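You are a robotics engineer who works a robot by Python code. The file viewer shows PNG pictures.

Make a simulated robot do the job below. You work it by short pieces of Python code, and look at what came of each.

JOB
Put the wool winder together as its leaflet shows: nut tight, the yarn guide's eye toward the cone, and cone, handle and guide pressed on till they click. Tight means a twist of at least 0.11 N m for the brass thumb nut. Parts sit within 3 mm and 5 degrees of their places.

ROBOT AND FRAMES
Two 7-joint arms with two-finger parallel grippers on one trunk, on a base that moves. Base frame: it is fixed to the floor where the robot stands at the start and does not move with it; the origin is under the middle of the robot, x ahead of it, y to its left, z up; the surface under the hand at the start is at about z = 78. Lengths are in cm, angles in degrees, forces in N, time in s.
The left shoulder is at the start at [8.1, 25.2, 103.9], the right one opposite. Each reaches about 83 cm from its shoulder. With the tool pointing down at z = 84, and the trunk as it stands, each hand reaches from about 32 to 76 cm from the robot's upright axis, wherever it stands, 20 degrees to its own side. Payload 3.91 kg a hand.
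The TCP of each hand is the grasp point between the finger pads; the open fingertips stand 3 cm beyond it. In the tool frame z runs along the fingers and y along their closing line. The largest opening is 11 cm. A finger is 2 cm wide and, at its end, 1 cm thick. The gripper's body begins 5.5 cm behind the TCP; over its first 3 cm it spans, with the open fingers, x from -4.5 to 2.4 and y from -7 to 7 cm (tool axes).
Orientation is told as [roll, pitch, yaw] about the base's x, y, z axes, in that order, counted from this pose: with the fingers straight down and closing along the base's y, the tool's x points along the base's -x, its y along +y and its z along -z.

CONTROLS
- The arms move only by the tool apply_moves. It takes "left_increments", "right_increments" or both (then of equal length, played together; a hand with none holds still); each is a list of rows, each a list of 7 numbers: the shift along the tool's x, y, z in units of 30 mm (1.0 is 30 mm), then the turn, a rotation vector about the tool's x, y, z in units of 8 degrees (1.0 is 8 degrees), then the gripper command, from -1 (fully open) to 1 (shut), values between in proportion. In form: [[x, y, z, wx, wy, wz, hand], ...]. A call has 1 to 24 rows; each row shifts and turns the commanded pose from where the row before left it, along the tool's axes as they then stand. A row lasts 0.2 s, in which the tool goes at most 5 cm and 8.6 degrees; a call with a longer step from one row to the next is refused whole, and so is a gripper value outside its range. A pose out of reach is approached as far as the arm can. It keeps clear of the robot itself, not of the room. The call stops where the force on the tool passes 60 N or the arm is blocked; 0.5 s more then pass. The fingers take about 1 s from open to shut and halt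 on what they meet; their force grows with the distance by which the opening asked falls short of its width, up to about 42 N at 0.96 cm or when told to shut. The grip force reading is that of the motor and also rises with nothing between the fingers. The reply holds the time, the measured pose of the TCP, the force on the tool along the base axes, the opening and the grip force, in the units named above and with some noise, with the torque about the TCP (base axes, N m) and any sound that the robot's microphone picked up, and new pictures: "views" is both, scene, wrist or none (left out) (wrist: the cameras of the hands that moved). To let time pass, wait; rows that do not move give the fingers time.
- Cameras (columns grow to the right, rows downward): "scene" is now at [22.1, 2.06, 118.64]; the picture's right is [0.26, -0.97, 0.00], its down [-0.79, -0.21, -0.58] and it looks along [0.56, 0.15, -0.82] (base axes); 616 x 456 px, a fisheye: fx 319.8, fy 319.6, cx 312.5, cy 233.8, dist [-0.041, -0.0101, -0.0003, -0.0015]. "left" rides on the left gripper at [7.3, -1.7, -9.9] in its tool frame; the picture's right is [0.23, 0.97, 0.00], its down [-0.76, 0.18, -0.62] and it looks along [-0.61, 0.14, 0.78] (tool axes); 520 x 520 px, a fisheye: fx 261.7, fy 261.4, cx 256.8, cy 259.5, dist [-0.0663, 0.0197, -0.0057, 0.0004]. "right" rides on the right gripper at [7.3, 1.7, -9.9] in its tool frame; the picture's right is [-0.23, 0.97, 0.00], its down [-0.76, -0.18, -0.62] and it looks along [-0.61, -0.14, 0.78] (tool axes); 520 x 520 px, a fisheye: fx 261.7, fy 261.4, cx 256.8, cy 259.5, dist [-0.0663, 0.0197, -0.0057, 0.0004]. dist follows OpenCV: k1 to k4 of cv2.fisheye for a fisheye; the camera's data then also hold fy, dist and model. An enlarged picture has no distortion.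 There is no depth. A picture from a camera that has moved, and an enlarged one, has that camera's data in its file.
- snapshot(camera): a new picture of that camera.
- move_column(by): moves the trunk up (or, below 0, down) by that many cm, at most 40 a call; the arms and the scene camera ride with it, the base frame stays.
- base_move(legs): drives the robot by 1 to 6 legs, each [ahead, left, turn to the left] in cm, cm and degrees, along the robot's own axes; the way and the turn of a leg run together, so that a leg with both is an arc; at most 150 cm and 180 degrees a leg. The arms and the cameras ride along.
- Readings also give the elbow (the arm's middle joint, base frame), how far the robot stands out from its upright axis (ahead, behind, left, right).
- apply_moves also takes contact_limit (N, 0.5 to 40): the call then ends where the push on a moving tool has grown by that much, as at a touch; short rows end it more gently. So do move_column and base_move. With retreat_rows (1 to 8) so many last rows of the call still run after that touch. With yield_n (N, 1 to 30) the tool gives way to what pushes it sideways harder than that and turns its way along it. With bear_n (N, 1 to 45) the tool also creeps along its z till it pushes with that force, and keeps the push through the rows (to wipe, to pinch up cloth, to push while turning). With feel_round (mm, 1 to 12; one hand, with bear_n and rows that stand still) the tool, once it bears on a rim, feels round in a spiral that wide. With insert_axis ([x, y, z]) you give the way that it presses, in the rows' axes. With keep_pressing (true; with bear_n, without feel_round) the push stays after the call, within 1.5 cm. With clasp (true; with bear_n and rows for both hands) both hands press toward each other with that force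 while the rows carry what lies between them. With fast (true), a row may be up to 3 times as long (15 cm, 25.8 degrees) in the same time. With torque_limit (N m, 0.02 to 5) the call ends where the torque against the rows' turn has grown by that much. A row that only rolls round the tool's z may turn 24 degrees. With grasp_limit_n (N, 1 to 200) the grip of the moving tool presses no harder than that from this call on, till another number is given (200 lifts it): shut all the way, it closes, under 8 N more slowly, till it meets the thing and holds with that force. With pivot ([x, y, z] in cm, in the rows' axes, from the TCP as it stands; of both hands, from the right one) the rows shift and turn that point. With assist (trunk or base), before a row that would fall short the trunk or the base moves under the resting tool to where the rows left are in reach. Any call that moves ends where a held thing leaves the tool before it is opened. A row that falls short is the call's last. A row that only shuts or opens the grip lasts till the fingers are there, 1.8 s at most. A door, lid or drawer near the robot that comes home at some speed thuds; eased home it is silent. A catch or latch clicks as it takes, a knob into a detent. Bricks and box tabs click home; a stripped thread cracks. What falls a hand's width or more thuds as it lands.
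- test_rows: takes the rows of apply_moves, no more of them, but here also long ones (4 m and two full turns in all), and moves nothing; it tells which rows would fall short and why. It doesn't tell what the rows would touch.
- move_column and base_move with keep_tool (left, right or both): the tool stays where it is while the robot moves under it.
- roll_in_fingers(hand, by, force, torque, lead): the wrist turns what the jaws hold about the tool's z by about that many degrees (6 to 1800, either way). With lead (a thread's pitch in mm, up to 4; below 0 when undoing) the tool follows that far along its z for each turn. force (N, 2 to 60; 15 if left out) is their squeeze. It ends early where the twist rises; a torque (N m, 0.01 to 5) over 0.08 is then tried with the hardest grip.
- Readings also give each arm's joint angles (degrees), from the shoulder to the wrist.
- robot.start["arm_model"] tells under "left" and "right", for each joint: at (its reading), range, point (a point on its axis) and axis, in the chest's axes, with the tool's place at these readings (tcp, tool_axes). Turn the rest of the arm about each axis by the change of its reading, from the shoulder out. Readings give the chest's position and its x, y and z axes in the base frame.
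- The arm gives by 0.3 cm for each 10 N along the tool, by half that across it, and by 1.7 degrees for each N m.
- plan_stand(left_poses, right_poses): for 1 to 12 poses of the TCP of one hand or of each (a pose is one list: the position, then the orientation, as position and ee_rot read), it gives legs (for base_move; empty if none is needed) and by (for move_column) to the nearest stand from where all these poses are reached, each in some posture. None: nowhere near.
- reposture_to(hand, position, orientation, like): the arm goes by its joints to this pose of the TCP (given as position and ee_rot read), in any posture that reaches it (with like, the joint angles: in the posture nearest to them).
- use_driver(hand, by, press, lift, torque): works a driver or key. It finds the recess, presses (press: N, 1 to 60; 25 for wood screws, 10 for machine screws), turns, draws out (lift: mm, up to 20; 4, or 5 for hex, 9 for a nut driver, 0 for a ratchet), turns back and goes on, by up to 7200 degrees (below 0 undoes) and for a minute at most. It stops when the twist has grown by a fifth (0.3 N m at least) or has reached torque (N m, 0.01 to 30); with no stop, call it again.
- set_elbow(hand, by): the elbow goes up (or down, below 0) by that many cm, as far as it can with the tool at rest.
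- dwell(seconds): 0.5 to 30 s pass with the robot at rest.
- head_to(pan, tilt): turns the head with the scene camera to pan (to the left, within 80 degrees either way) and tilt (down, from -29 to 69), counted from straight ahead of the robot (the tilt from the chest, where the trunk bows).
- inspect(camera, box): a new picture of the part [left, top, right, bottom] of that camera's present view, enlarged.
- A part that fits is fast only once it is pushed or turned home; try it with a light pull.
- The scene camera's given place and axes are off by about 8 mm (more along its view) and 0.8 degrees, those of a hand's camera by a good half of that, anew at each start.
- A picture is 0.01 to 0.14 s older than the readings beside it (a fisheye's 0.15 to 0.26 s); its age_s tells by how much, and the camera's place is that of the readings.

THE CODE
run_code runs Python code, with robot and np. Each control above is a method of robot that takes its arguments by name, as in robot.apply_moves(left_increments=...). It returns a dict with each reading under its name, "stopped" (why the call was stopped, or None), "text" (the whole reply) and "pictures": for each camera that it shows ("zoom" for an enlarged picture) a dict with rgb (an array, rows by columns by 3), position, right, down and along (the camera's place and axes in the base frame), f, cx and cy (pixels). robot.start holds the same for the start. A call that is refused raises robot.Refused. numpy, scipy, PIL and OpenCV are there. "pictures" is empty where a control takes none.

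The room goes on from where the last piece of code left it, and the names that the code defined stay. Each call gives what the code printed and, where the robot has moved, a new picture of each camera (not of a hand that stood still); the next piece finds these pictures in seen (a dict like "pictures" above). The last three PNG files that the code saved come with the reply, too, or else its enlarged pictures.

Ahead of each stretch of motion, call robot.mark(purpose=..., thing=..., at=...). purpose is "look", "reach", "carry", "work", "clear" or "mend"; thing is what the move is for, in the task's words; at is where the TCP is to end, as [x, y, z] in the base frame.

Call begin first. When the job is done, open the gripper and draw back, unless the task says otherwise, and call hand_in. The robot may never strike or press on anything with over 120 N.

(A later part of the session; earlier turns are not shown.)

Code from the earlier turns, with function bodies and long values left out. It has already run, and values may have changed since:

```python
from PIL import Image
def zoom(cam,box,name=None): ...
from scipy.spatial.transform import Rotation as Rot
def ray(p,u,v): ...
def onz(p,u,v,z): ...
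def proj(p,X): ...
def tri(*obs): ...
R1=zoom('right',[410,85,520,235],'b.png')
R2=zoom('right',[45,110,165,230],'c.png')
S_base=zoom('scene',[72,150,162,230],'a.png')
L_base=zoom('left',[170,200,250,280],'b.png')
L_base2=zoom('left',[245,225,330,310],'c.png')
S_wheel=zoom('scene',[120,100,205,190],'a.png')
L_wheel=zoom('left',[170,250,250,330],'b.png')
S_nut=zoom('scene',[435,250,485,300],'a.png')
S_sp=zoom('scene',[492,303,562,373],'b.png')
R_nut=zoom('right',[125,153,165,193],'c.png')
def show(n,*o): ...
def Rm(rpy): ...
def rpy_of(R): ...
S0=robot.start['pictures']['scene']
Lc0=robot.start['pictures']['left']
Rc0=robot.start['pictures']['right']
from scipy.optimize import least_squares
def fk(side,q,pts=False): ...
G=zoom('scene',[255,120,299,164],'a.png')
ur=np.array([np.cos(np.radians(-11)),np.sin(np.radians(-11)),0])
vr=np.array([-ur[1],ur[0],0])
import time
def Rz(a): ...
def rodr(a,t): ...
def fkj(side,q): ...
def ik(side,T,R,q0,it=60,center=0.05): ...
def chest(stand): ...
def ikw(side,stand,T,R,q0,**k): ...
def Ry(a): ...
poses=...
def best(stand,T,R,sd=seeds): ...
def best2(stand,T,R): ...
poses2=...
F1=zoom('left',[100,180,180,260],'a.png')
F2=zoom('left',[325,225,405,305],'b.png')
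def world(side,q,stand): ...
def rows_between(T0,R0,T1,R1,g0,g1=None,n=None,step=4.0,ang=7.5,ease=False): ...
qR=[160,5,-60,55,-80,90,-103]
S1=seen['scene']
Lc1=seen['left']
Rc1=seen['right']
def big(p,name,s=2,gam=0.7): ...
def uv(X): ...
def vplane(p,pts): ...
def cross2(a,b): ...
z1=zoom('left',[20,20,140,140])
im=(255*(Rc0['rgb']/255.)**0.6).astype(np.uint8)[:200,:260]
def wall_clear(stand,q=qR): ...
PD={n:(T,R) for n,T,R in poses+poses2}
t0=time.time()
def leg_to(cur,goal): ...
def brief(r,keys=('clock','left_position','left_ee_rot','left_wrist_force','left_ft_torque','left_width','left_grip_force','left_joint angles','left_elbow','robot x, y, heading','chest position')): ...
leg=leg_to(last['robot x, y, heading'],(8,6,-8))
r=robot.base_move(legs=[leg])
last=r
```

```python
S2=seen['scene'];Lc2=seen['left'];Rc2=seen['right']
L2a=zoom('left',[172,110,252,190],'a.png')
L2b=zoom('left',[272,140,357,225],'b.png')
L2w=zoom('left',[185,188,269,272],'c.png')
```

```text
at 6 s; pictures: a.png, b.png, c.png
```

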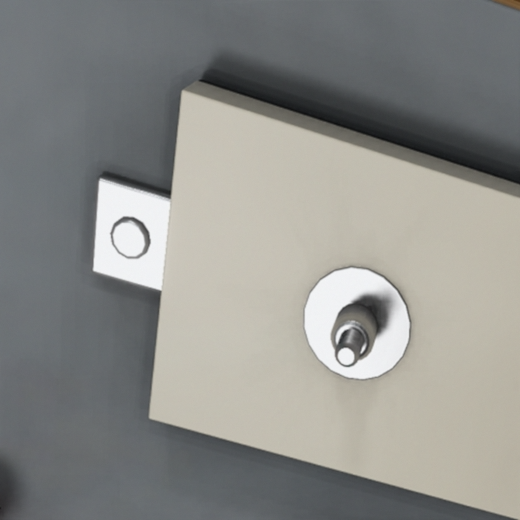

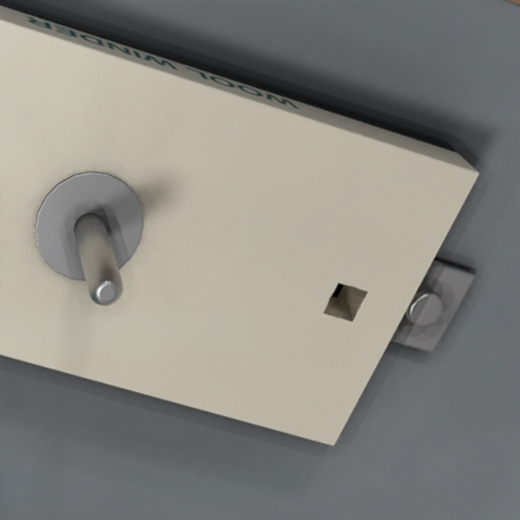

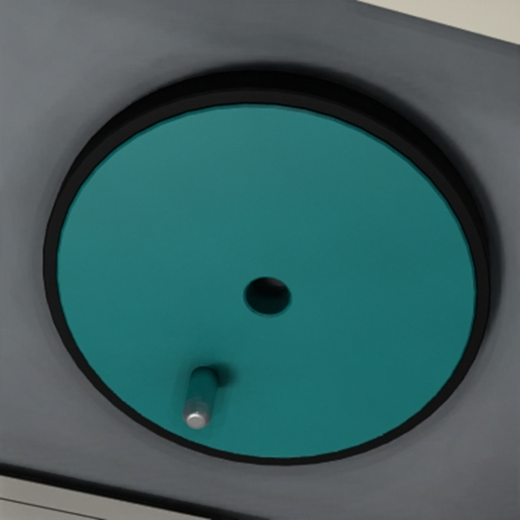

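```python
S2b=zoom('scene',[38,200,128,290],'a.png')
S2w=zoom('scene',[78,140,178,240],'b.png')
R2g=zoom('right',[130,68,182,120],'c.png')
```

```text
at 6 s; pictures: a.png, b.png, c.png
```

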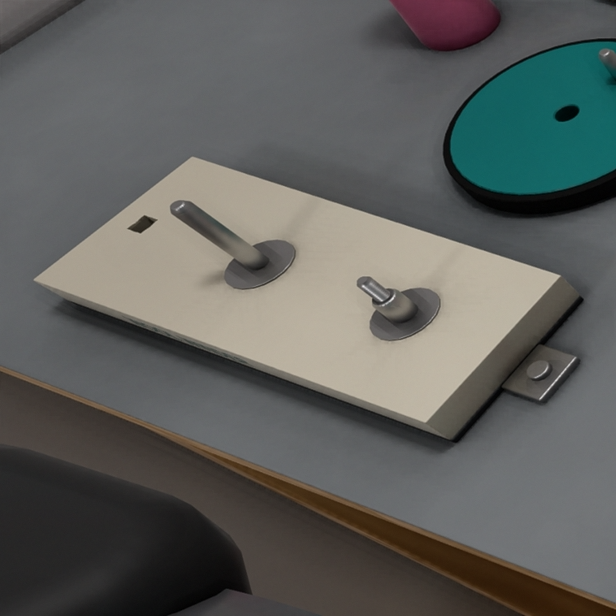

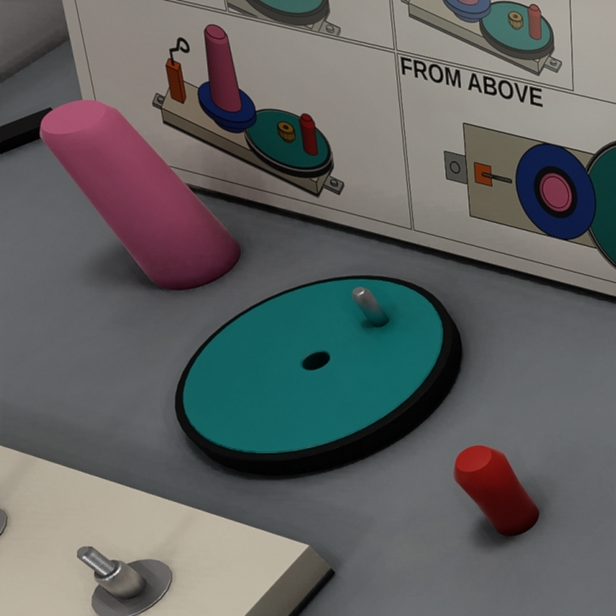

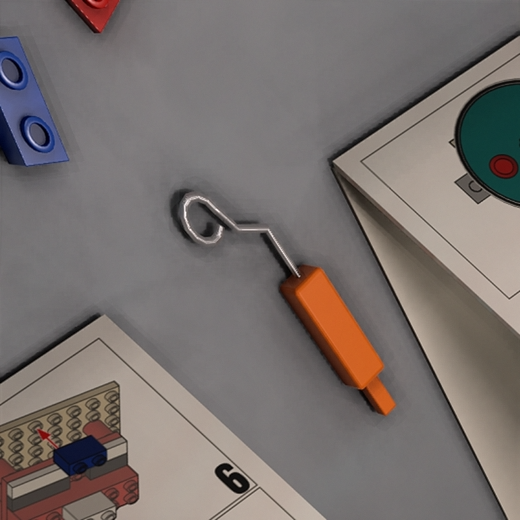

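```python
def mount(p,r,side='left'):
    R=Rm(r[side+'_ee_rot']);T=np.array(r[side+'_position'])
    return R.T@(p['position']-T), R.T@np.c_[p['right'],p['down'],p['along']]
np.set_printoptions(precision=3,suppress=True)
print(mount(Lc0,robot.start));print(mount(Lc2,last))
print(mount(Rc0,robot.start,'right')[0],mount(Rc2,last,'right')[0])
print(Lc1['position'],Rm([0.2,0,-4.7]).T@(Lc1['position']-np.array([37.56,47.25,105.1])))
```

```text
(array([ 7.477, -1.85 , -9.897]), array([[ 0.227, -0.76 , -0.609],
       [ 0.974,  0.177,  0.142],
       [ 0.   , -0.625,  0.781]]))
(array([ 7.424, -1.816, -9.916]), array([[ 0.225, -0.763, -0.606],
       [ 0.974,  0.175,  0.141],
       [-0.001, -0.623,  0.783]]))
[ 7.203  1.783 -9.916] [ 7.206  1.789 -9.886]
[ 30.23  46.06 115.05] [ 7.208 -1.752 -9.956]
at 6 s; pictures: none, as the robot has not moved
```

```python
MP=np.array([7.3,-1.7,-9.9])
MR=Rot.from_matrix(np.c_[[0.2272,0.9739,0],[-0.7614,0.1774,-0.6236],[-0.6072,0.1419,0.7817]]).as_matrix()
def camR(p): return Rot.from_matrix(np.c_[p['right'],p['down'],p['along']]).as_matrix()
def toolpose(p):
    R=camR(p)@MR.T;return np.array(p['position'])-R@MP,R
CAL={'s':np.zeros(6),'l':np.zeros(6),'r':np.zeros(6)}
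def cor(p,c,cal=None):
    x=(cal or CAL)[c];R=camR(p);R2=R@Rot.from_rotvec(np.radians(x[3:])).as_matrix()
    q={k:v for k,v in p.items()};q['position']=np.array(p['position'])+R@x[:3];q['right'],q['down'],q['along']=R2.T;return q
OBS=[]
def add(p,c,sig=1.5,**kw):
    for n,(u,v) in kw.items(): OBS.append((n,p,c,u,v,sig))
add(S_base,'s',stud=(376,297),studw=(409,342),post=(210,205),postw=(274,282),sq=(166,234),cNR=(422,445),cFR=(562,322),cNL=(63,276),cFL=(217,177),tab=(532,412),whole=(581,171))
add(L_base,'l',stud=(293,331),studw=(306,268),cNR=(157,68),cFR=(79,318),tab=(81,152))
add(L_base2,'l',post=(116,301),postw=(113,195),sq=(341,275),cNL=(465,194),cFL=(325,379))
add(R1,'r',1,stud=(391,320),studw=(360,321),postw=(441,316),cNR=(340,272),cFR=(285,369),cFL=(485,358),tab=(287,326),whole=(292,442),wpin=(282,468),handle=(228,417),cone=(423,487))
add(S_wheel,'s',whole=(334,373),wpin=(389,299),handle=(498,478),cone=(114,80))
add(L_wheel,'l',whole=(273,270),wpin=(201,369))
add(S_nut,'s',nut=(287,266));add(R_nut,'r',nut=(273,296));add(S_sp,'s',sp=(314,253));add(R2,'r',sp=(172,265))
add(L2a,'l',stud=(345,356),studw=(357,323),cNR=(182,90),cFR=(149,418),tab=(128,238))
add(L2b,'l',post=(105,292),postw=(89,226),sq=(345,302),cNL=(479,173),cFL=(334,445))
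add(L2w,'l',whole=(267,296),wpin=(196,420))
add(S2b,'s',stud=(364,282),studw=(405,314),post=(178,207),postw=(260,264),sq=(142,224),cNR=(427,423),cFR=(560,275),cNL=(34,280),cFL=(193,157),tab=(538,370),whole=(567,113))
add(S2w,'s',whole=(316,360),wpin=(359,291),handle=(474,459),cone=(78,118))
add(G,'s',2,leaf1=(116,365),leaf2=(503,503),gb1=(252,383),gb2=(280,407));add(R2g,'r',2,leaf1=(331,161),leaf2=(104,314),gb1=(268,230),gb2=(238,229))
FING=[(F1,10.99,1,-1,394,165),(F1,10.99,-1,-1,398,322),(F2,10.99,1,1,196,107),(F2,10.99,-1,1,118,243)]
PTS={}
def BA(verbose=True,level=('cNR','cFR','cNL','cFL','sq')):
    global CAL,FP
    names=sorted({o[0] for o in OBS})
    for n in names:
        if n not in PTS: PTS[n]=tri(*[(cor(o[1],o[2]),o[3],o[4]) for o in OBS if o[0]==n])[0]
    views={}
    for o in OBS: views.setdefault((o[2],tuple(o[1]['position'])),len(views))
    nv=len(views)
    def unpack(x): return {'s':x[:6],'l':x[6:12],'r':x[12:18]},x[18:21],x[21:21+6*nv].reshape(nv,6),dict(zip(names,x[21+6*nv:].reshape(-1,3)))
    def res(x):
        cal,fp,vw,P=unpack(x);r=[];cache={}
        for n,p,c,u,v,s in OBS:
            if id(p) not in cache: cache[id(p)]=cor(p,c,{c:cal[c]+vw[views[(c,tuple(p['position']))]]})
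            r+=list((proj(cache[id(p)],P[n])-(u,v))/s)
        for p,w,sx,sy,u,v in FING:
            T,R=toolpose(p);r+=list((proj(cor(p,'l',cal),T+R@np.array([sx*fp[0],sy*(w/2+fp[1]),fp[2]]))-(u,v))/3)
        r+=list(cal['s']/[.5,.5,.8,.5,.5,.5])+list(cal['l']/[.3,.3,.45,.3,.3,.3])+list(cal['r']/[.3,.3,.45,.3,.3,.3])
        r+=list((fp-[1,.08,3])/[.1,.08,.07])+list((vw/[.02,.02,.02,.03,.03,.03]).ravel())
        zs=np.array([P[n][2] for n in level]);r+=list((zs-zs.mean())/0.02)
        for a,b in VERT: r+=list((P[a]-P[b])[:2]/0.02)
        return np.array(r)
    x0=np.r_[CAL['s'],CAL['l'],CAL['r'],1,.08,3,np.zeros(6*nv),np.concatenate([PTS[n] for n in names])]
    s=least_squares(res,x0,loss='soft_l1',max_nfev=15)
    CAL,FP,vw,P=unpack(s.x);PTS.update(P)
    cov=np.linalg.inv(s.jac.T@s.jac);sd=np.sqrt(np.diag(cov))
    if verbose:
        print('cost',s.cost,len(s.fun));print(CAL,FP);print('sd l',sd[6:12],'sd s',sd[:6])
        for n in names: print(n,P[n])
        print('big',[(OBS[i//2][0],OBS[i//2][2],round(s.fun[i],1)) for i in range(2*len(OBS)) if abs(s.fun[i])>2])
        print('fing',s.fun[2*len(OBS):2*len(OBS)+2*len(FING)]);print('views',np.abs(vw).max(0))
VERT=[('stud','studw'),('post','postw')]
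t0=time.time();BA();print(time.time()-t0)
```

```text
cost 67.4386411997117 228
{'s': array([ 0.469,  0.016, -0.475,  0.213,  0.048, -0.247]), 'l': array([-0.255, -0.491,  0.866, -0.066,  0.302,  0.103]), 'r': array([ 0.254, -0.445,  0.328,  0.189,  0.185,  0.1  ])} [0.951 0.079 2.737]
sd l [0.072 0.221 0.285 0.192 0.249 0.133] sd s [0.235 0.224 0.309 0.221 0.192 0.147]
cFL [56.234 63.651 80.021]
cFR [51.991 41.364 80.023]
cNL [48.354 65.131 80.028]
cNR [44.158 42.814 80.015]
cone [68.884 58.419 86.69 ]
gb1 [68.817 23.668 77.048]
gb2 [68.064 22.582 77.062]
handle [56.542 35.991 80.958]
leaf1 [69.06  27.93  76.564]
leaf2 [66.884 15.88  76.238]
nut [ 50.094 -15.558  77.099]
post [50.584 55.351 84.52 ]
postw [50.577 55.363 80.123]
sp [ 39.692 -28.86   80.689]
sq [51.998 62.722 80.031]
stud [49.011 46.991 82.745]
studw [48.997 47.    80.113]
tab [47.813 40.885 78.583]
whole [62.362 47.553 79.185]
wpin [65.24  45.864 81.172]
big [('cNR', 'r', np.float64(2.6)), ('cNR', 'r', np.float64(-2.9)), ('tab', 'r', np.float64(-2.1)), ('handle', 'r', np.float64(-2.1)), ('handle', 'r', np.float64(4.9)), ('cone', 'r', np.float64(-4.6)), ('cone', 'r', np.float64(4.3)), ('sp', 's', np.float64(2.5)), ('sp', 'r', np.float64(-2.3)), ('whole', 'l', np.float64(-2.1))]
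fing [-0.108  0.41  -0.336  0.183  0.385 -0.788 -0.364 -0.812]
views [0.015 0.027 0.056 0.054 0.051 0.027]
12.655106782913208
at 6 s; pictures: none, as the robot has not moved
```

```python
print(onz(Rc0,145,173.5,79.8),onz(R_nut,273,296,79.8),onz(S0,459,270.5,79.8),onz(S_nut,287,266,79.8),onz(S2,458.5,303,79.8),onz(S1,436.5,268,79.8))
print(onz(cor(R_nut,'r'),273,296,79.8),onz(cor(S_nut,'s'),287,266,79.8))
print('leaf1',onz(G,116,365,78),onz(R2g,331,161,78),onz(Rc1,190,90,78),onz(S2,216,183,78))
print('leaf2',onz(G,503,503,78),onz(R2g,104,314,78),onz(Rc1,151.5,114,78),onz(S2,277,200,78),onz(Rc0,345,218.5,78))
S2n=zoom('scene',[425,280,490,355],'a.png');S2g=zoom('scene',[205,150,285,230],'b.png');R2w=zoom('right',[160,0,280,60],'c.png')
```

```text
[ 49.605 -14.674  79.8  ] [ 49.832 -14.93   79.8  ] [ 47.957 -13.637  79.8  ] [ 47.888 -13.763  79.8  ] [ 48.332 -13.564  79.8  ] [ 47.97  -13.753  79.8  ]
[ 49.537 -14.14   79.8  ] [ 48.305 -14.509  79.8  ]
leaf1 [66.957 27.12  78.   ] [68.429 26.652 78.   ] [68.614 27.261 78.   ] [68.034 27.828 78.   ]
leaf2 [64.512 15.533 78.   ] [66.191 14.812 78.   ] [66.494 14.959 78.   ] [65.107 15.526 78.   ] [66.6   15.928 78.   ]
at 6 s; pictures: a.png, b.png, c.png
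```

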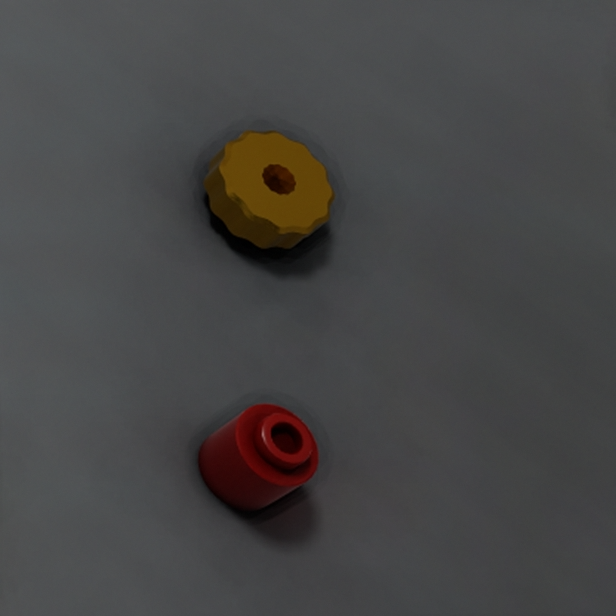

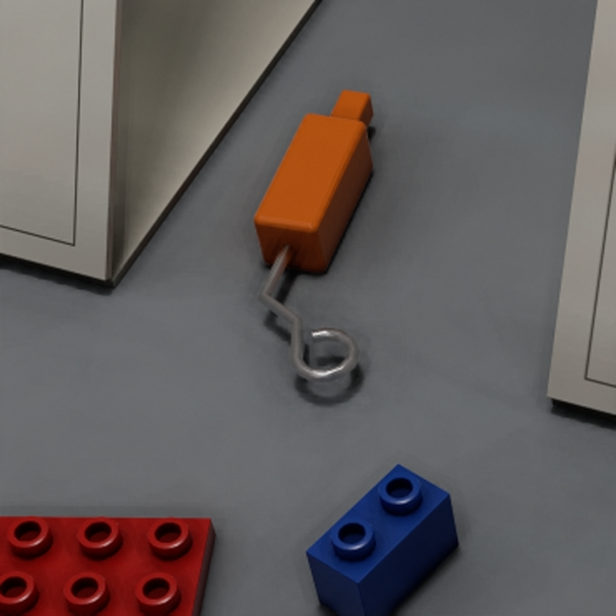

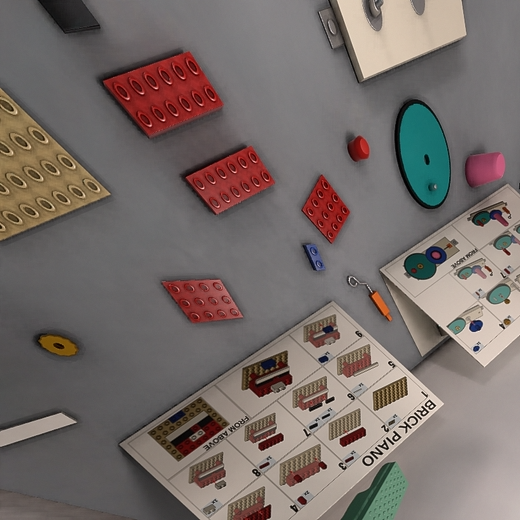

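```python
add(S2n,'s',nut=(279,179))
add(S2g,'s',2,leaf1=(111,286),leaf2=(550,404),gb1=(263,297),gb2=(297,320))
add(R2w,'r',1,nut=(57,345),whole=(426.5,160),wpin=(433,188),cFR=(363,78),cFL=(465,36),tab=(331,28),handle=(361,151),leaf1=(379,270),leaf2=(333,302))
add(S_base,'s',tabN=(531,444),tabF=(572,407));add(L_base,'l',tabN=(57,97),tabF=(38,171));add(L2a,'l',tabN=(100,178),tabF=(93,270));add(S2b,'s',tabN=(541,400),tabF=(579,358))
OBS[:]=[o for o in OBS if not (o[1] is R1 and o[0] in('cone','handle'))]
BA()
```

```text
cost 36.34647537701071 268
{'s': array([-0.153, -0.064, -0.538,  0.541,  0.452, -0.692]), 'l': array([-0.222, -0.731,  1.115, -0.337,  0.196, -0.142]), 'r': array([ 0.109, -0.285,  0.06 ,  0.739, -0.023,  0.29 ])} [0.951 0.057 2.999]
sd l [0.059 0.065 0.18  0.164 0.198 0.101] sd s [0.147 0.15  0.15  0.172 0.135 0.086]
cFL [56.016 63.4   80.213]
cFR [51.897 41.403 80.22 ]
cNL [48.214 64.8   80.214]
cNR [44.132 42.825 80.206]
cone [69.337 59.297 86.354]
gb1 [67.389 23.247 78.8  ]
gb2 [66.678 22.186 78.836]
handle [55.934 35.489 81.954]
leaf1 [67.671 27.387 78.27 ]
leaf2 [65.554 15.68  78.071]
nut [ 49.113 -14.553  79.464]
post [50.423 55.211 84.678]
postw [50.42  55.218 80.343]
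sp [ 39.376 -27.444  82.401]
sq [51.82  62.455 80.222]
stud [48.903 46.965 82.945]
studw [48.893 46.97  80.329]
tab [47.773 40.917 78.791]
tabF [48.785 39.796 78.41 ]
tabN [46.508 40.232 78.451]
whole [62.183 47.54  79.438]
wpin [65.034 45.879 81.394]
big [('handle', 'r', np.float64(4.3)), ('handle', 'r', np.float64(-3.1))]
fing [ 0.099  0.06  -0.172 -0.159  0.529  0.065 -0.535 -0.064]
views [0.009 0.008 0.006 0.017 0.016 0.01 ]
at 6 s; pictures: none, as the robot has not moved
```

```python
from scipy.spatial.transform import Slerp
def now():
    p=robot.snapshot(camera='left')['pictures']['left'];T,R=toolpose(p);return T,R
def gw(w): return float(np.clip(1-2*w/11.0,-1,1))
GRIP=-1.0
def path_rows(T0,R0,g0,wps,step=3.6,ang=7.0,blend=4.0,ease=True,nmin=1):
    # wps: list of (T,R,g); corners rounded; eased start and end
    Ts=[np.array(T0,float)]+[np.array(w[0],float) for w in wps];Rs=[R0]+[w[1] for w in wps];gs=[g0]+[w[2] for w in wps]
    L=[max(np.linalg.norm(Ts[i+1]-Ts[i])/step,np.degrees(Rot.from_matrix(Rs[i].T@Rs[i+1]).magnitude())/ang,1e-3) for i in range(len(wps))]
    S=np.r_[0,np.cumsum(L)];sl=Slerp(S,Rot.from_matrix(np.array(Rs)));Ts=np.array(Ts)
    def lin(s): return np.array([np.interp(s,S,Ts[:,k]) for k in range(3)])
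    def pos(s):
        for i in range(1,len(S)-1):
            b=min(blend/step,L[i-1]/2,L[i]/2)
            if abs(s-S[i])<b:
                t=(s-S[i]+b)/(2*b);return (1-t)**2*lin(S[i]-b)+2*t*(1-t)*Ts[i]+t*t*lin(S[i]+b)
        return lin(s)
    tot=S[-1];n=max(nmin,int(np.ceil(tot-1e-6)))
    w=np.ones(n)
    if ease and tot>1.5:
        n=int(np.ceil(tot+1.1));w=np.ones(n);w[0]=.55;w[-1]=.35
    ss=np.minimum(np.cumsum(w)/w.sum()*tot,tot)
    out=[];Tp,Rp=Ts[0],R0
    for s in ss:
        Ti=pos(s);Ri=sl(s).as_matrix()
        out.append([float(x) for x in np.r_[Rp.T@(Ti-Tp)/3,np.degrees(Rot.from_matrix(Rp.T@Ri).as_rotvec())/8,np.interp(s,S,gs)]]);Tp,Rp=Ti,Ri
    return out
def go(wps,test=True,dry=False,quiet=False,pk={},**kw):
    global GRIP,last
    T0,R0=now();wps=[(w[0],R0 if w[1] is None else w[1],GRIP if len(w)<3 or w[2] is None else w[2]) for w in wps]
    rows=path_rows(T0,R0,GRIP,wps,**pk)
    if test or dry:
        t=robot.test_rows(left_increments=rows[:24])['text']
        if dry or 'every row is in reach' not in t:
            print(len(rows),'rows;',t);return None
    for i in range(0,len(rows),24):
        r=robot.apply_moves(left_increments=rows[i:i+24],**kw)
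        if r['stopped']: break
    GRIP=wps[-1][2];last=r
    if not quiet: brief(r)
    T,R=now();print('tool',T,rpy_of(R),'miss',T-wps[-1][0])
    return r
def mk(purpose,thing,at): robot.mark(purpose=purpose,thing=thing,at=[round(float(x),1) for x in at])
pin=PTS['wpin'];d=PTS['whole']-pin;yawW=np.degrees(np.arctan2(d[1],d[0]))-90;print(yawW)
tgt=np.r_[pin[:2],87.0]
mk('reach','crank wheel',np.r_[pin[:2],82.6])
r=go([(np.r_[pin[:2]-[1,0],91],Rm([0,0,yawW]),gw(3.2)),(tgt,Rm([0,0,yawW]),gw(3.2))])
```

```text
59.778456272809194
clock: 9.2
left_position: [65.5, 45.98, 86.95]
left_ee_rot: [-0.1, 0.3, 59.7]
left_wrist_force: [-0.6, 0.4, 0.1]
left_ft_torque: [-0.01, 0.02, -0.04]
left_width: 3.23
left_grip_force: 0.1
left_joint angles: [-2.9, 133.9, 7.3, 92.0, 129.9, -57.7, 75.1]
left_elbow: [38.83, 50.98, 120.73]
left joints allow a turn about the tool's z of: [260.0, -110.0]
robot x, y, heading: [8.19, 5.44, -7.9]
chest position: [14.52, 4.95, 104.98]
stops so far: 1
tool [65.284 46.052 86.873] [ 0.071  0.305 59.73 ] miss [ 0.25   0.173 -0.127]
at 9 s; pictures: scene, left
```

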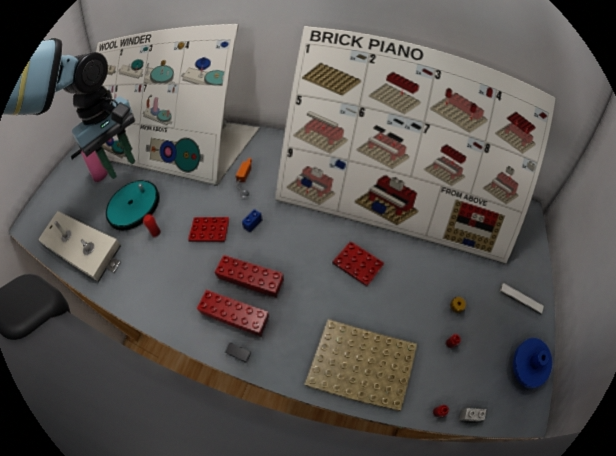

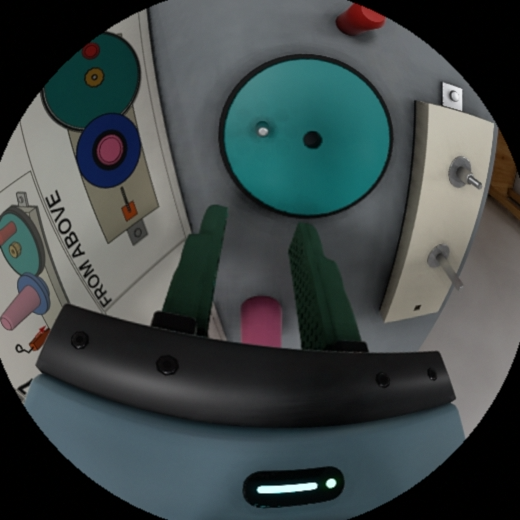

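```python
Lc3=seen['left'];S3=seen['scene']
L3w=zoom('left',[210,45,400,235],'a.png')
S3w=zoom('scene',[78,140,178,240],'b.png')
L3b=zoom('left',[400,70,510,210],'c.png')
for n in ('whole','wpin'): print(n,proj(cor(L3w,'l'),PTS[n]),proj(cor(S3w,'s'),PTS[n]))
for n in ('stud','studw','tab','cFR','cNR'): print(n,proj(cor(L3b,'l'),PTS[n]))
```

```text
whole [203.042 470.04 ] [313.528 359.864]
wpin [132.636 474.735] [356.996 290.312]
stud [303.311 462.436]
studw [250.475 448.021]
tab [305.218 282.149]
cFR [217.423 332.359]
cNR [427.13  302.084]
at 9 s; pictures: a.png, b.png, c.png
```

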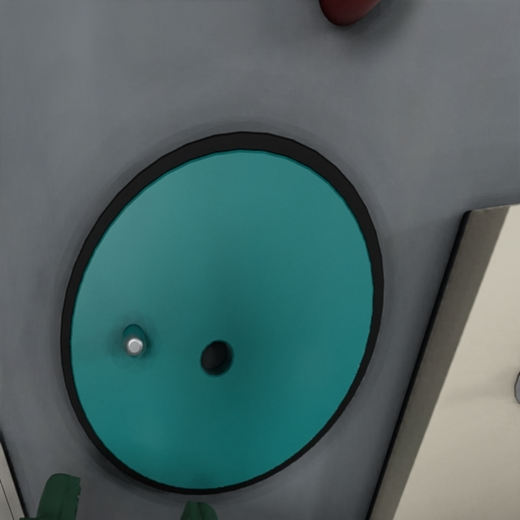

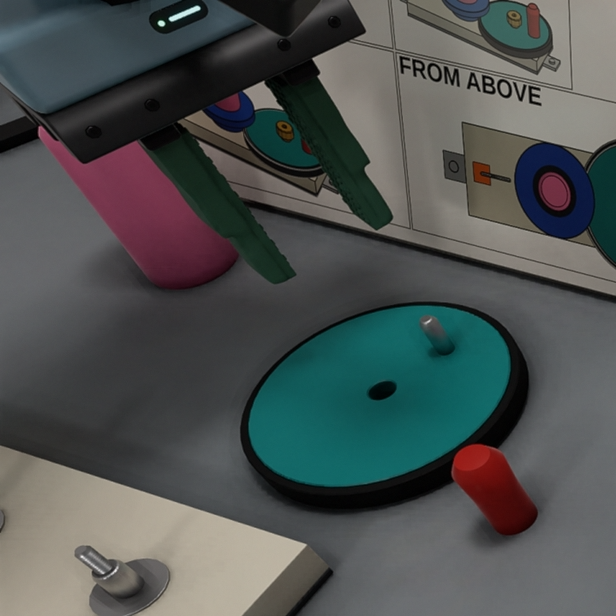

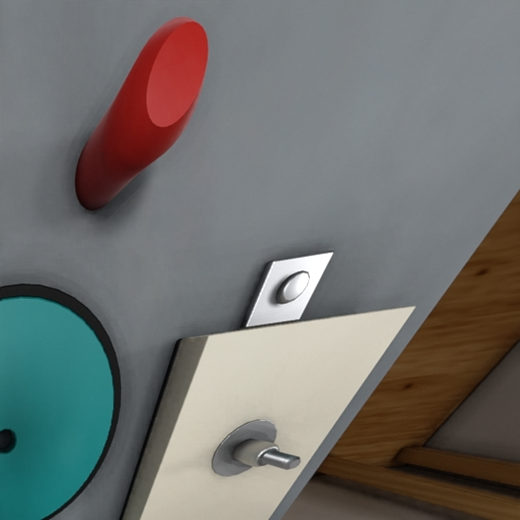

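```python
F3=zoom('left',[195,175,325,305],'a.png')
L3c=zoom('left',[385,230,480,330],'b.png')
L3p=zoom('left',[245,90,335,180],'c.png')
```

```text
at 9 s; pictures: a.png, b.png, c.png
```

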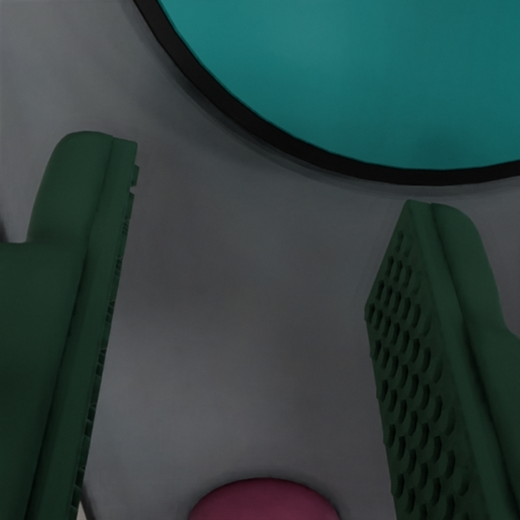

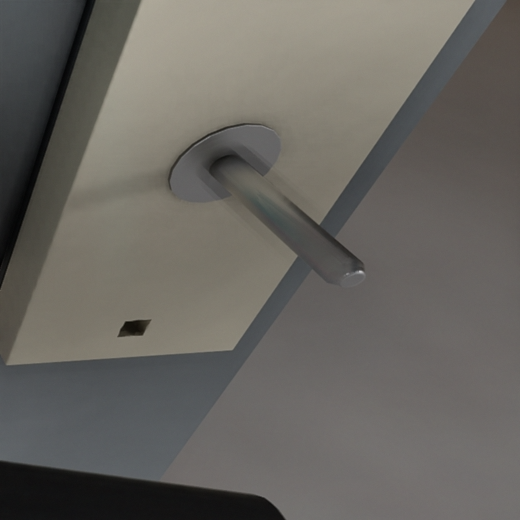

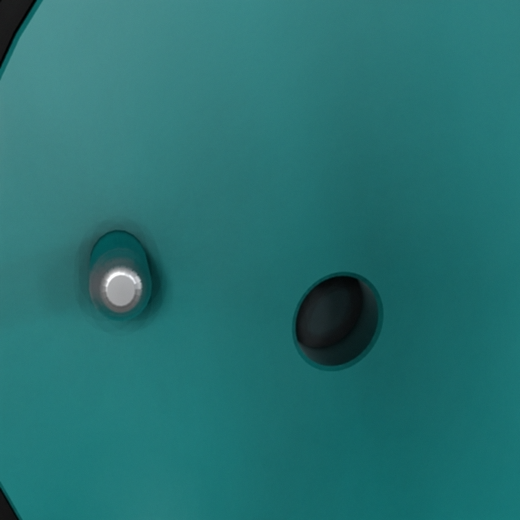

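```python
add(L3p,'l',whole2=(337.5,321.5),wpin2=(121,290))
add(S3w,'s',whole2=(383,390),wpin2=(427,319),stud=(82,551))
add(L3b,'l',stud=(294,462),studw=(244,447),tab=(295,286),cFR=(208,336),cNR=(415,306),handle=(178,74),tabN=(333,252),tabF=(273,262))
add(L3c,'l',2,post=(352,277),postw=(225,163),sq=(134.5,328),cFL=(7,365),cNL=(233,350))
FING+=[(F3,3.23,1,-1,137,142),(F3,3.23,1,1,409,199),(F3,3.23,-1,1,365,310)]
OBS[:]=[o for o in OBS if not (o[1] is R2w and o[0]=='handle')]
BA()
```

```text
cost 50.7328427234182 320
{'s': array([ 0.188, -0.073, -0.543,  0.496,  0.284, -0.766]), 'l': array([-0.231, -0.673,  0.957, -0.169,  0.237, -0.187]), 'r': array([-0.072, -0.288,  0.046,  0.706, -0.012,  0.301])} [0.967 0.147 3.005]
sd l [0.038 0.055 0.13  0.114 0.097 0.093] sd s [0.132 0.141 0.12  0.161 0.115 0.08 ]
cFL [56.001 63.473 80.104]
cFR [51.918 41.357 80.104]
cNL [48.16  64.883 80.11 ]
cNR [44.107 42.771 80.091]
cone [69.398 59.383 86.249]
gb1 [67.352 23.088 78.791]
gb2 [66.621 22.018 78.848]
handle [55.725 35.128 82.164]
leaf1 [67.61  27.224 78.28 ]
leaf2 [65.491 15.509 78.102]
nut [ 49.051 -14.653  79.603]
post [50.422 55.249 84.574]
postw [50.416 55.256 80.209]
sp [ 39.336 -27.408  82.687]
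sq [51.782 62.523 80.118]
stud [48.909 46.938 82.813]
studw [48.891 46.943 80.202]
tab [47.77  40.855 78.645]
tabF [48.77  39.735 78.305]
tabN [46.484 40.162 78.336]
whole [62.219 47.538 79.316]
whole2 [60.852 43.107 79.447]
wpin [65.09  45.874 81.277]
wpin2 [63.674 41.452 81.459]
big [('wpin', 'r', np.float64(2.5))]
fing [-0.637 -0.604 -0.953 -0.454  1.101  0.141 -0.126  0.279  3.472  0.844
 -3.164 -0.312 -2.559 -0.923]
views [0.015 0.017 0.053 0.034 0.019 0.01 ]
at 9 s; pictures: none, as the robot has not moved
```

```python
import inspect as _i
def BA(verbose=True,level=('cNR','cFR','cNL','cFL','sq')):
    global CAL,FP,VW
    names=sorted({o[0] for o in OBS})
    for n in names:
        if n not in PTS: PTS[n]=tri(*[(cor(o[1],o[2]),o[3],o[4]) for o in OBS if o[0]==n])[0]
    views={}
    for o in OBS: views.setdefault((o[2],tuple(o[1]['position'])),len(views))
    nv=len(views);cidx={'s':0,'l':1,'r':2}
    RAY=np.array([camR(o[1]).T@ray(o[1],o[3],o[4])[1] for o in OBS]);RC=np.array([camR(o[1]) for o in OBS]);PC=np.array([o[1]['position'] for o in OBS])
    UV=RAY[:,:2]/RAY[:,2:];W=np.array([o[1]['f']/o[5] for o in OBS]);ci=np.array([cidx[o[2]] for o in OBS]);vi=np.array([views[(o[2],tuple(o[1]['position']))] for o in OBS]);ni=np.array([names.index(o[0]) for o in OBS])
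    FR=np.array([camR(f[0]).T@ray(f[0],f[4],f[5])[1] for f in FING]);FUV=FR[:,:2]/FR[:,2:];FW=np.array([f[0]['f']/3 for f in FING]);FA=np.array([f[1:4] for f in FING],float)
    li=[names.index(n) for n in level];VI=[(names.index(a),names.index(b)) for a,b in VERT]
    def res(x):
        cal=x[:18].reshape(3,6);fp=x[18:21];vw=x[21:21+6*nv].reshape(nv,6);P=x[21+6*nv:].reshape(-1,3)
        c=cal[ci]+vw[vi];d=np.einsum('nji,nj->ni',RC,P[ni]-PC)-c[:,:3];d=Rot.from_rotvec(np.radians(c[:,3:])).apply(d,inverse=True)
        r1=((d[:,:2]/d[:,2:]-UV)*W[:,None]).ravel()
        X=np.c_[FA[:,1]*fp[0],FA[:,2]*(FA[:,0]/2+fp[1]),np.full(len(FA),fp[2])];d=(X-MP)@MR-cal[1,:3];d=Rot.from_rotvec(np.radians(cal[1,3:])).apply(d,inverse=True)
        r2=((d[:,:2]/d[:,2:]-FUV)*FW[:,None]).ravel()
        zs=P[li,2]
        return np.r_[r1,r2,cal[0]/[.5,.5,.8,.5,.5,.5],cal[1]/[.3,.3,.5,.3,.3,.3],cal[2]/[.3,.3,.5,.3,.3,.3],(fp-[1,.1,3])/[.1,.3,.2],(vw/[.02,.02,.02,.03,.03,.03]).ravel(),(zs-zs.mean())/0.02,np.concatenate([(P[a]-P[b])[:2]/0.02 for a,b in VI])]
    x0=np.r_[CAL['s'],CAL['l'],CAL['r'],1,.08,3,np.zeros(6*nv),np.concatenate([PTS[n] for n in names])]
    s=least_squares(res,x0,loss='soft_l1',max_nfev=60);x=s.x
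    CAL={'s':x[:6],'l':x[6:12],'r':x[12:18]};FP=x[18:21];vw=x[21:21+6*nv].reshape(nv,6);PTS.update(dict(zip(names,x[21+6*nv:].reshape(-1,3))))
    sd=np.sqrt(np.diag(np.linalg.inv(s.jac.T@s.jac)))
    if verbose:
        print('cost',round(s.cost,1),len(s.fun));print(CAL,FP,'l in tool',MR@CAL['l'][:3]);print('sd l',sd[6:12],'fp',sd[18:21])
        print('; '.join('%s %s'%(n,np.round(PTS[n],2)) for n in (names if verbose is True else verbose)))
        print('big',[(OBS[i//2][0],OBS[i//2][2],round(float(s.fun[i]),1)) for i in range(2*len(OBS)) if abs(s.fun[i])>2])
        print('fing',s.fun[2*len(OBS):2*len(OBS)+2*len(FING)]);print('views',np.abs(vw).max(0))
t0=time.time();BA();print(time.time()-t0)
```

```text
cost 49.9 320
{'s': array([ 0.213, -0.054, -0.55 ,  0.496,  0.278, -0.772]), 'l': array([-0.225, -0.692,  0.939, -0.168,  0.214, -0.192]), 'r': array([-0.086, -0.294,  0.042,  0.707, -0.018,  0.291])} [0.97  0.171 3.047] l in tool [-0.095 -0.209  1.165]
sd l [0.039 0.108 0.166 0.114 0.101 0.095] fp [0.021 0.057 0.169]
cFL [55.99 63.46 80.09]; cFR [51.9  41.34 80.09]; cNL [48.15 64.87 80.1 ]; cNR [44.09 42.75 80.08]; cone [69.39 59.37 86.24]; gb1 [67.33 23.07 78.79]; gb2 [66.6  22.   78.85]; handle [55.71 35.11 82.16]; leaf1 [67.59 27.2  78.28]; leaf2 [65.47 15.49 78.1 ]; nut [ 49.04 -14.68  79.6 ]; post [50.41 55.24 84.56]; postw [50.4  55.24 80.2 ]; sp [ 39.32 -27.43  82.68]; sq [51.77 62.51 80.11]; stud [48.89 46.92 82.8 ]; studw [48.88 46.93 80.19]; tab [47.75 40.84 78.64]; tabF [48.75 39.72 78.3 ]; tabN [46.47 40.14 78.33]; whole [62.2  47.52 79.31]; whole2 [60.84 43.09 79.43]; wpin [65.08 45.86 81.27]; wpin2 [63.67 41.43 81.45]
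big [('wpin', 'r', 2.5)]
fing [-0.751 -0.664 -1.043 -0.524  1.161  0.125 -0.062  0.262  3.012  0.73
 -2.796 -0.251 -2.211 -0.874]
views [0.017 0.019 0.055 0.037 0.021 0.011]
0.6956028938293457
at 9 s; pictures: none, as the robot has not moved
```

```python
pin=PTS['wpin2'];d=PTS['whole2']-pin;yawW=np.degrees(np.arctan2(d[1],d[0]))-90;print(yawW)
RW=Rm([0,0,yawW])
mk('reach','crank wheel',np.r_[pin[:2],82.65])
r=go([(np.r_[pin[:2],86],RW,gw(2.6)),(np.r_[pin[:2],82.65],RW,gw(2.6))],pk=dict(step=2.0,blend=1.5))
def intool(p,u,v,zw=None,zt=None):
    T,R=toolpose(p);o,d=ray(cor(p,'l'),u,v)
    if zw is not None: X=o+d*(zw-o[2])/d[2]
    else: X=o+d*(zt-(o-T)@R[:,2])/(d@R[:,2])
    return R.T@(X-T),X
L4=zoom('left',[205,150,365,310],'a.png')
S4=zoom('scene',[95,155,175,235],'b.png')
```

```text
59.612330096150885
clock: 10.7
left_position: [63.61, 41.33, 82.6]
left_ee_rot: [-0.2, -0.1, 59.7]
left_wrist_force: [0.6, 0.4, -0.3]
left_ft_torque: [-0.02, 0.03, -0.02]
left_width: 2.62
left_grip_force: 0.0
left_joint angles: [-7.6, 133.8, 11.7, 100.5, 121.7, -51.3, 87.8]
left_elbow: [40.18, 50.79, 119.61]
left joints allow a turn about the tool's z of: [270.0, -90.0]
robot x, y, heading: [8.19, 5.44, -7.9]
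chest position: [14.38, 4.97, 105.03]
stops so far: 1
tool [63.549 41.232 82.704] [-0.262 -0.09  59.727] miss [-0.116 -0.199  0.054]
at 11 s; pictures: scene, left, a.png, b.png
```

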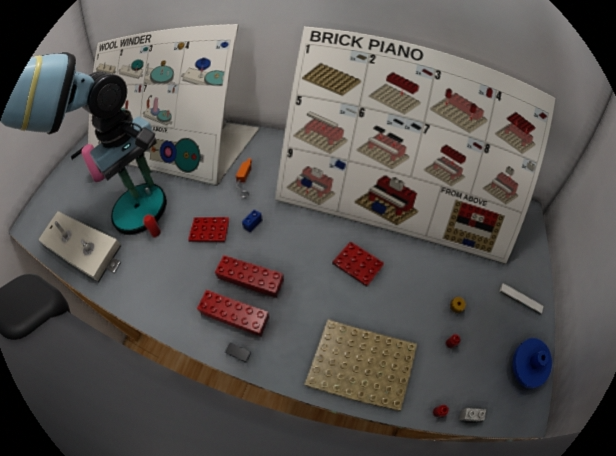

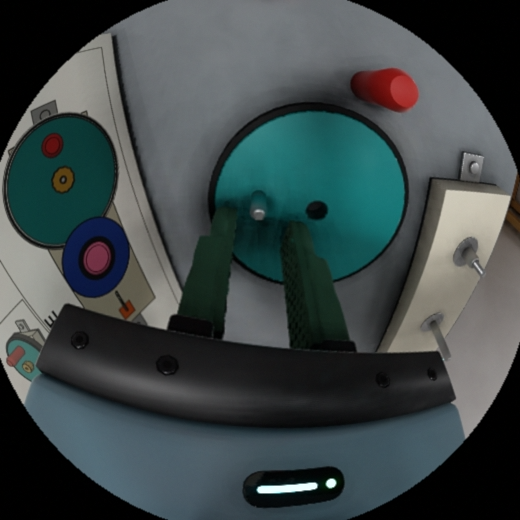

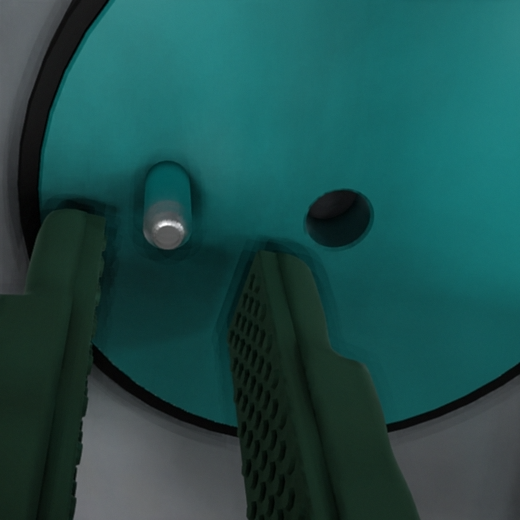

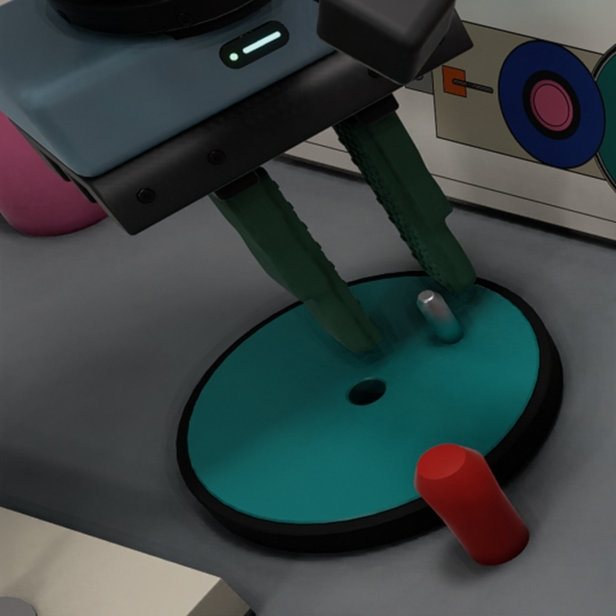

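```python
print(tri((cor(L4,'l'),167,234),(cor(S4,'s'),427,297)),tri((cor(L4,'l'),339,218.5),(cor(S4,'s'),367,391)))
r=robot.dwell(seconds=1.0);brief(r)
L5=zoom('left',[205,150,365,310],'a.png')
S5=zoom('scene',[95,155,175,235],'b.png')
```

```text
(array([63.052, 39.56 , 81.294]), [0.12, 0.12]) (array([60.279, 41.264, 79.281]), [0.15, 0.15])
clock: 11.7
left_position: [63.64, 41.24, 82.72]
left_ee_rot: [-0.2, -0.1, 59.7]
left_wrist_force: [-0.4, -1.1, 0.1]
left_mean force: [-0.2, -0.24, -0.02]
left_ft_torque: [-0.04, 0.02, 0.02]
left_width: 2.62
left_grip_force: 0.1
left_joint angles: [-7.5, 133.7, 11.7, 100.5, 121.7, -51.3, 87.7]
left_elbow: [40.28, 50.91, 119.63]
robot x, y, heading: [8.19, 5.44, -7.9]
chest position: [14.38, 4.97, 105.03]
stops so far: 1
at 12 s; pictures: scene, a.png, b.png
```

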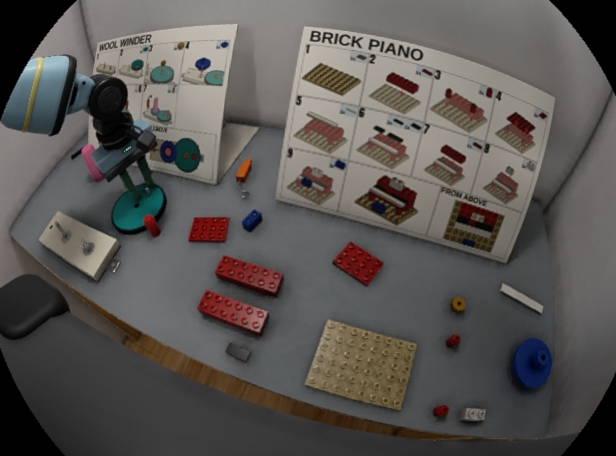

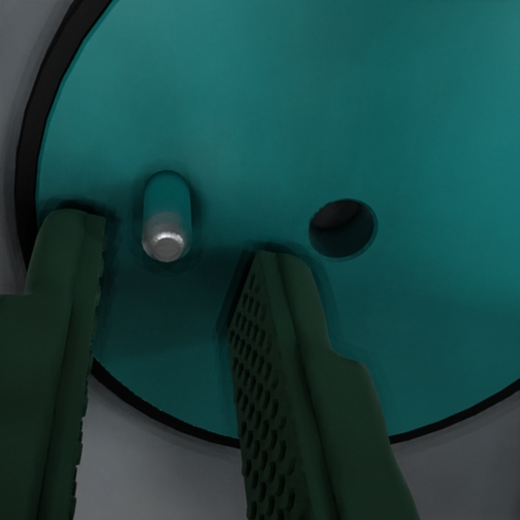

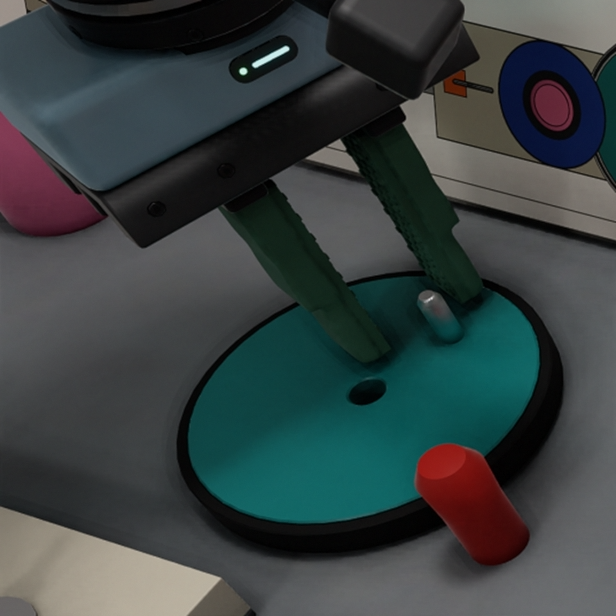

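```python
L5b=zoom('left',[420,140,515,290],'a.png')
L5c=zoom('left',[385,290,470,375],'b.png')
L5h=zoom('left',[340,50,430,130],'c.png')
```

```text
at 12 s; pictures: a.png, b.png, c.png
```

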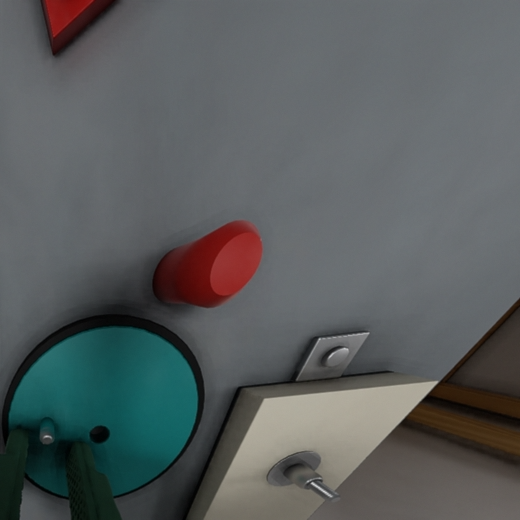

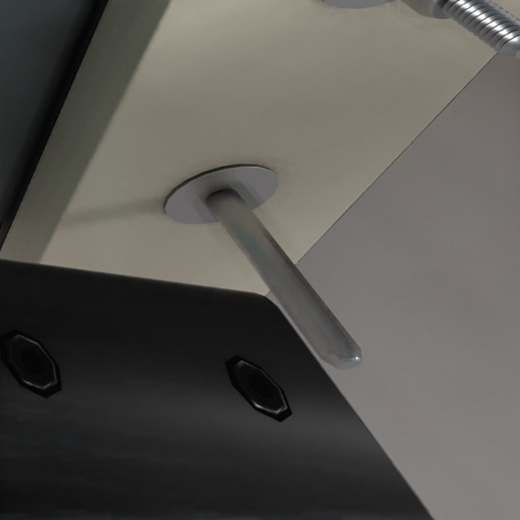

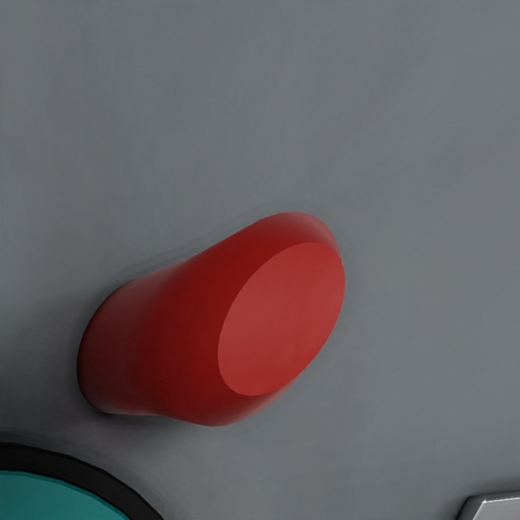

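```python
OBS[:]=[o for o in OBS if not (o[1] is L3p or o[1] is L3b or o[1] is L3c or o[1] is S3w)]
FING[:]=FING[:4]+[(L5,2.62,1,-1,105,217),(L5,2.62,1,1,258,251),(L5,2.62,-1,1,229,323)]
add(L5,'l',wpin3=(166,246),whole3=(343,228));add(S5,'s',wpin3=(427,297),whole3=(367,391),handle=(443,462))
add(L5b,'l',1.2,stud=(335,498),studw=(294,469),tab=(337,357),cFR=(263,398),cNR=(438,381),tabN=(369,332),tabF=(317,338))
add(L5c,'l',2,post=(350,361),postw=(221,194));add(L5h,'l',2,handle=(281,319))
BA()
T,R=now();print(T,R.T@(PTS['wpin3']-T),R.T@(PTS['whole3']-T))
```

```text
cost 38.3 314
{'s': array([ 0.087, -0.09 , -0.406,  0.551,  0.415, -0.745]), 'l': array([-0.218, -0.705,  1.24 , -0.338,  0.202, -0.15 ]), 'r': array([-0.026, -0.275,  0.191,  0.633, -0.063,  0.34 ])} [0.931 0.002 2.947] l in tool [-0.266 -0.162  1.409]
sd l [0.033 0.111 0.158 0.123 0.091 0.092] fp [0.021 0.048 0.171]
cFL [56.26 63.51 79.94]; cFR [52.13 41.38 79.94]; cNL [48.41 64.91 79.94]; cNR [44.31 42.82 79.93]; cone [69.61 59.37 86.13]; gb1 [67.56 23.1  78.67]; gb2 [66.83 22.03 78.73]; handle [55.92 35.13 82.04]; leaf1 [67.83 27.23 78.16]; leaf2 [65.68 15.51 78.  ]; nut [ 49.18 -14.66  79.51]; post [50.62 55.26 84.46]; postw [50.62 55.27 80.08]; sp [ 39.45 -27.45  82.55]; sq [52.04 62.55 79.95]; stud [49.1  46.97 82.69]; studw [49.09 46.98 80.07]; tab [47.98 40.9  78.51]; tabF [48.99 39.77 78.14]; tabN [46.69 40.2  78.19]; whole [62.44 47.56 79.18]; whole3 [60.45 41.42 79.22]; wpin [65.31 45.89 81.15]; wpin3 [63.34 39.83 81.06]
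big [('wpin', 'r', 2.3)]
fing [-0.377 -0.215 -0.623 -0.817  0.648 -0.017 -0.215 -0.508  1.386  0.595
 -0.846 -0.442 -1.188  3.109]
views [0.011 0.018 0.023 0.033 0.009 0.005]
[63.647 41.158 82.82 ] [ 1.305 -0.395  1.759] [1.394 2.915 3.58 ]
at 12 s; pictures: none, as the robot has not moved
```

```python
def go(wps,test=True,dry=False,quiet=False,pk={},tail=None,settle=2,**kw):
    global GRIP,last
    T0,R0=now();wps=[(w[0],R0 if w[1] is None else w[1],GRIP if len(w)<3 or w[2] is None else w[2]) for w in wps]
    rows=path_rows(T0,R0,GRIP,wps,**pk);g=wps[-1][2]
    if test or dry:
        t=robot.test_rows(left_increments=rows[:24])['text']
        if dry or 'every row is in reach' not in t:
            print(len(rows),'rows;',t);return None
    if tail is not None: rows+=[[0,0,0,0,0,0,x] for x in tail];g=tail[-1]
    rows+=[[0,0,0,0,0,0,g]]*settle
    for i in range(0,len(rows),24):
        r=robot.apply_moves(left_increments=rows[i:i+24],**kw)
        if r['stopped']: break
    GRIP=g;last=r
    if not quiet: brief(r)
    T,R=now();print('tool',T,rpy_of(R),'miss',T-wps[-1][0])
    return r
T,R=now();tg=T+R@np.array([1.3,-0.38,0.38])
mk('reach','crank wheel',tg)
r=go([(tg,R,gw(2.0))],pk=dict(step=0.8,ease=False),tail=[gw(2.0),1.0],settle=1)
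L6=zoom('left',[205,150,365,310],'a.png')
```

```text
clock: 13.2
left_position: [63.26, 39.99, 82.42]
left_ee_rot: [-0.1, -0.3, 59.6]
left_wrist_force: [-0.2, 0.0, 0.2]
left_mean force: [-0.05, 0.03, 0.55]
left_ft_torque: [-0.05, 0.09, 0.02]
left_width: 0.66
left_grip_force: 41.9
left_joint angles: [-9.0, 133.7, 13.7, 102.0, 119.5, -51.2, 91.1]
left_elbow: [40.25, 50.81, 119.74]
left joints allow a turn about the tool's z of: [270.0, -90.0]
robot x, y, heading: [8.19, 5.44, -7.9]
chest position: [14.37, 5.04, 104.98]
stops so far: 1
tool [63.198 39.924 82.392] [-0.086 -0.27  59.73 ] miss [-0.123  0.081 -0.049]
at 13 s; pictures: scene, left, a.png
```

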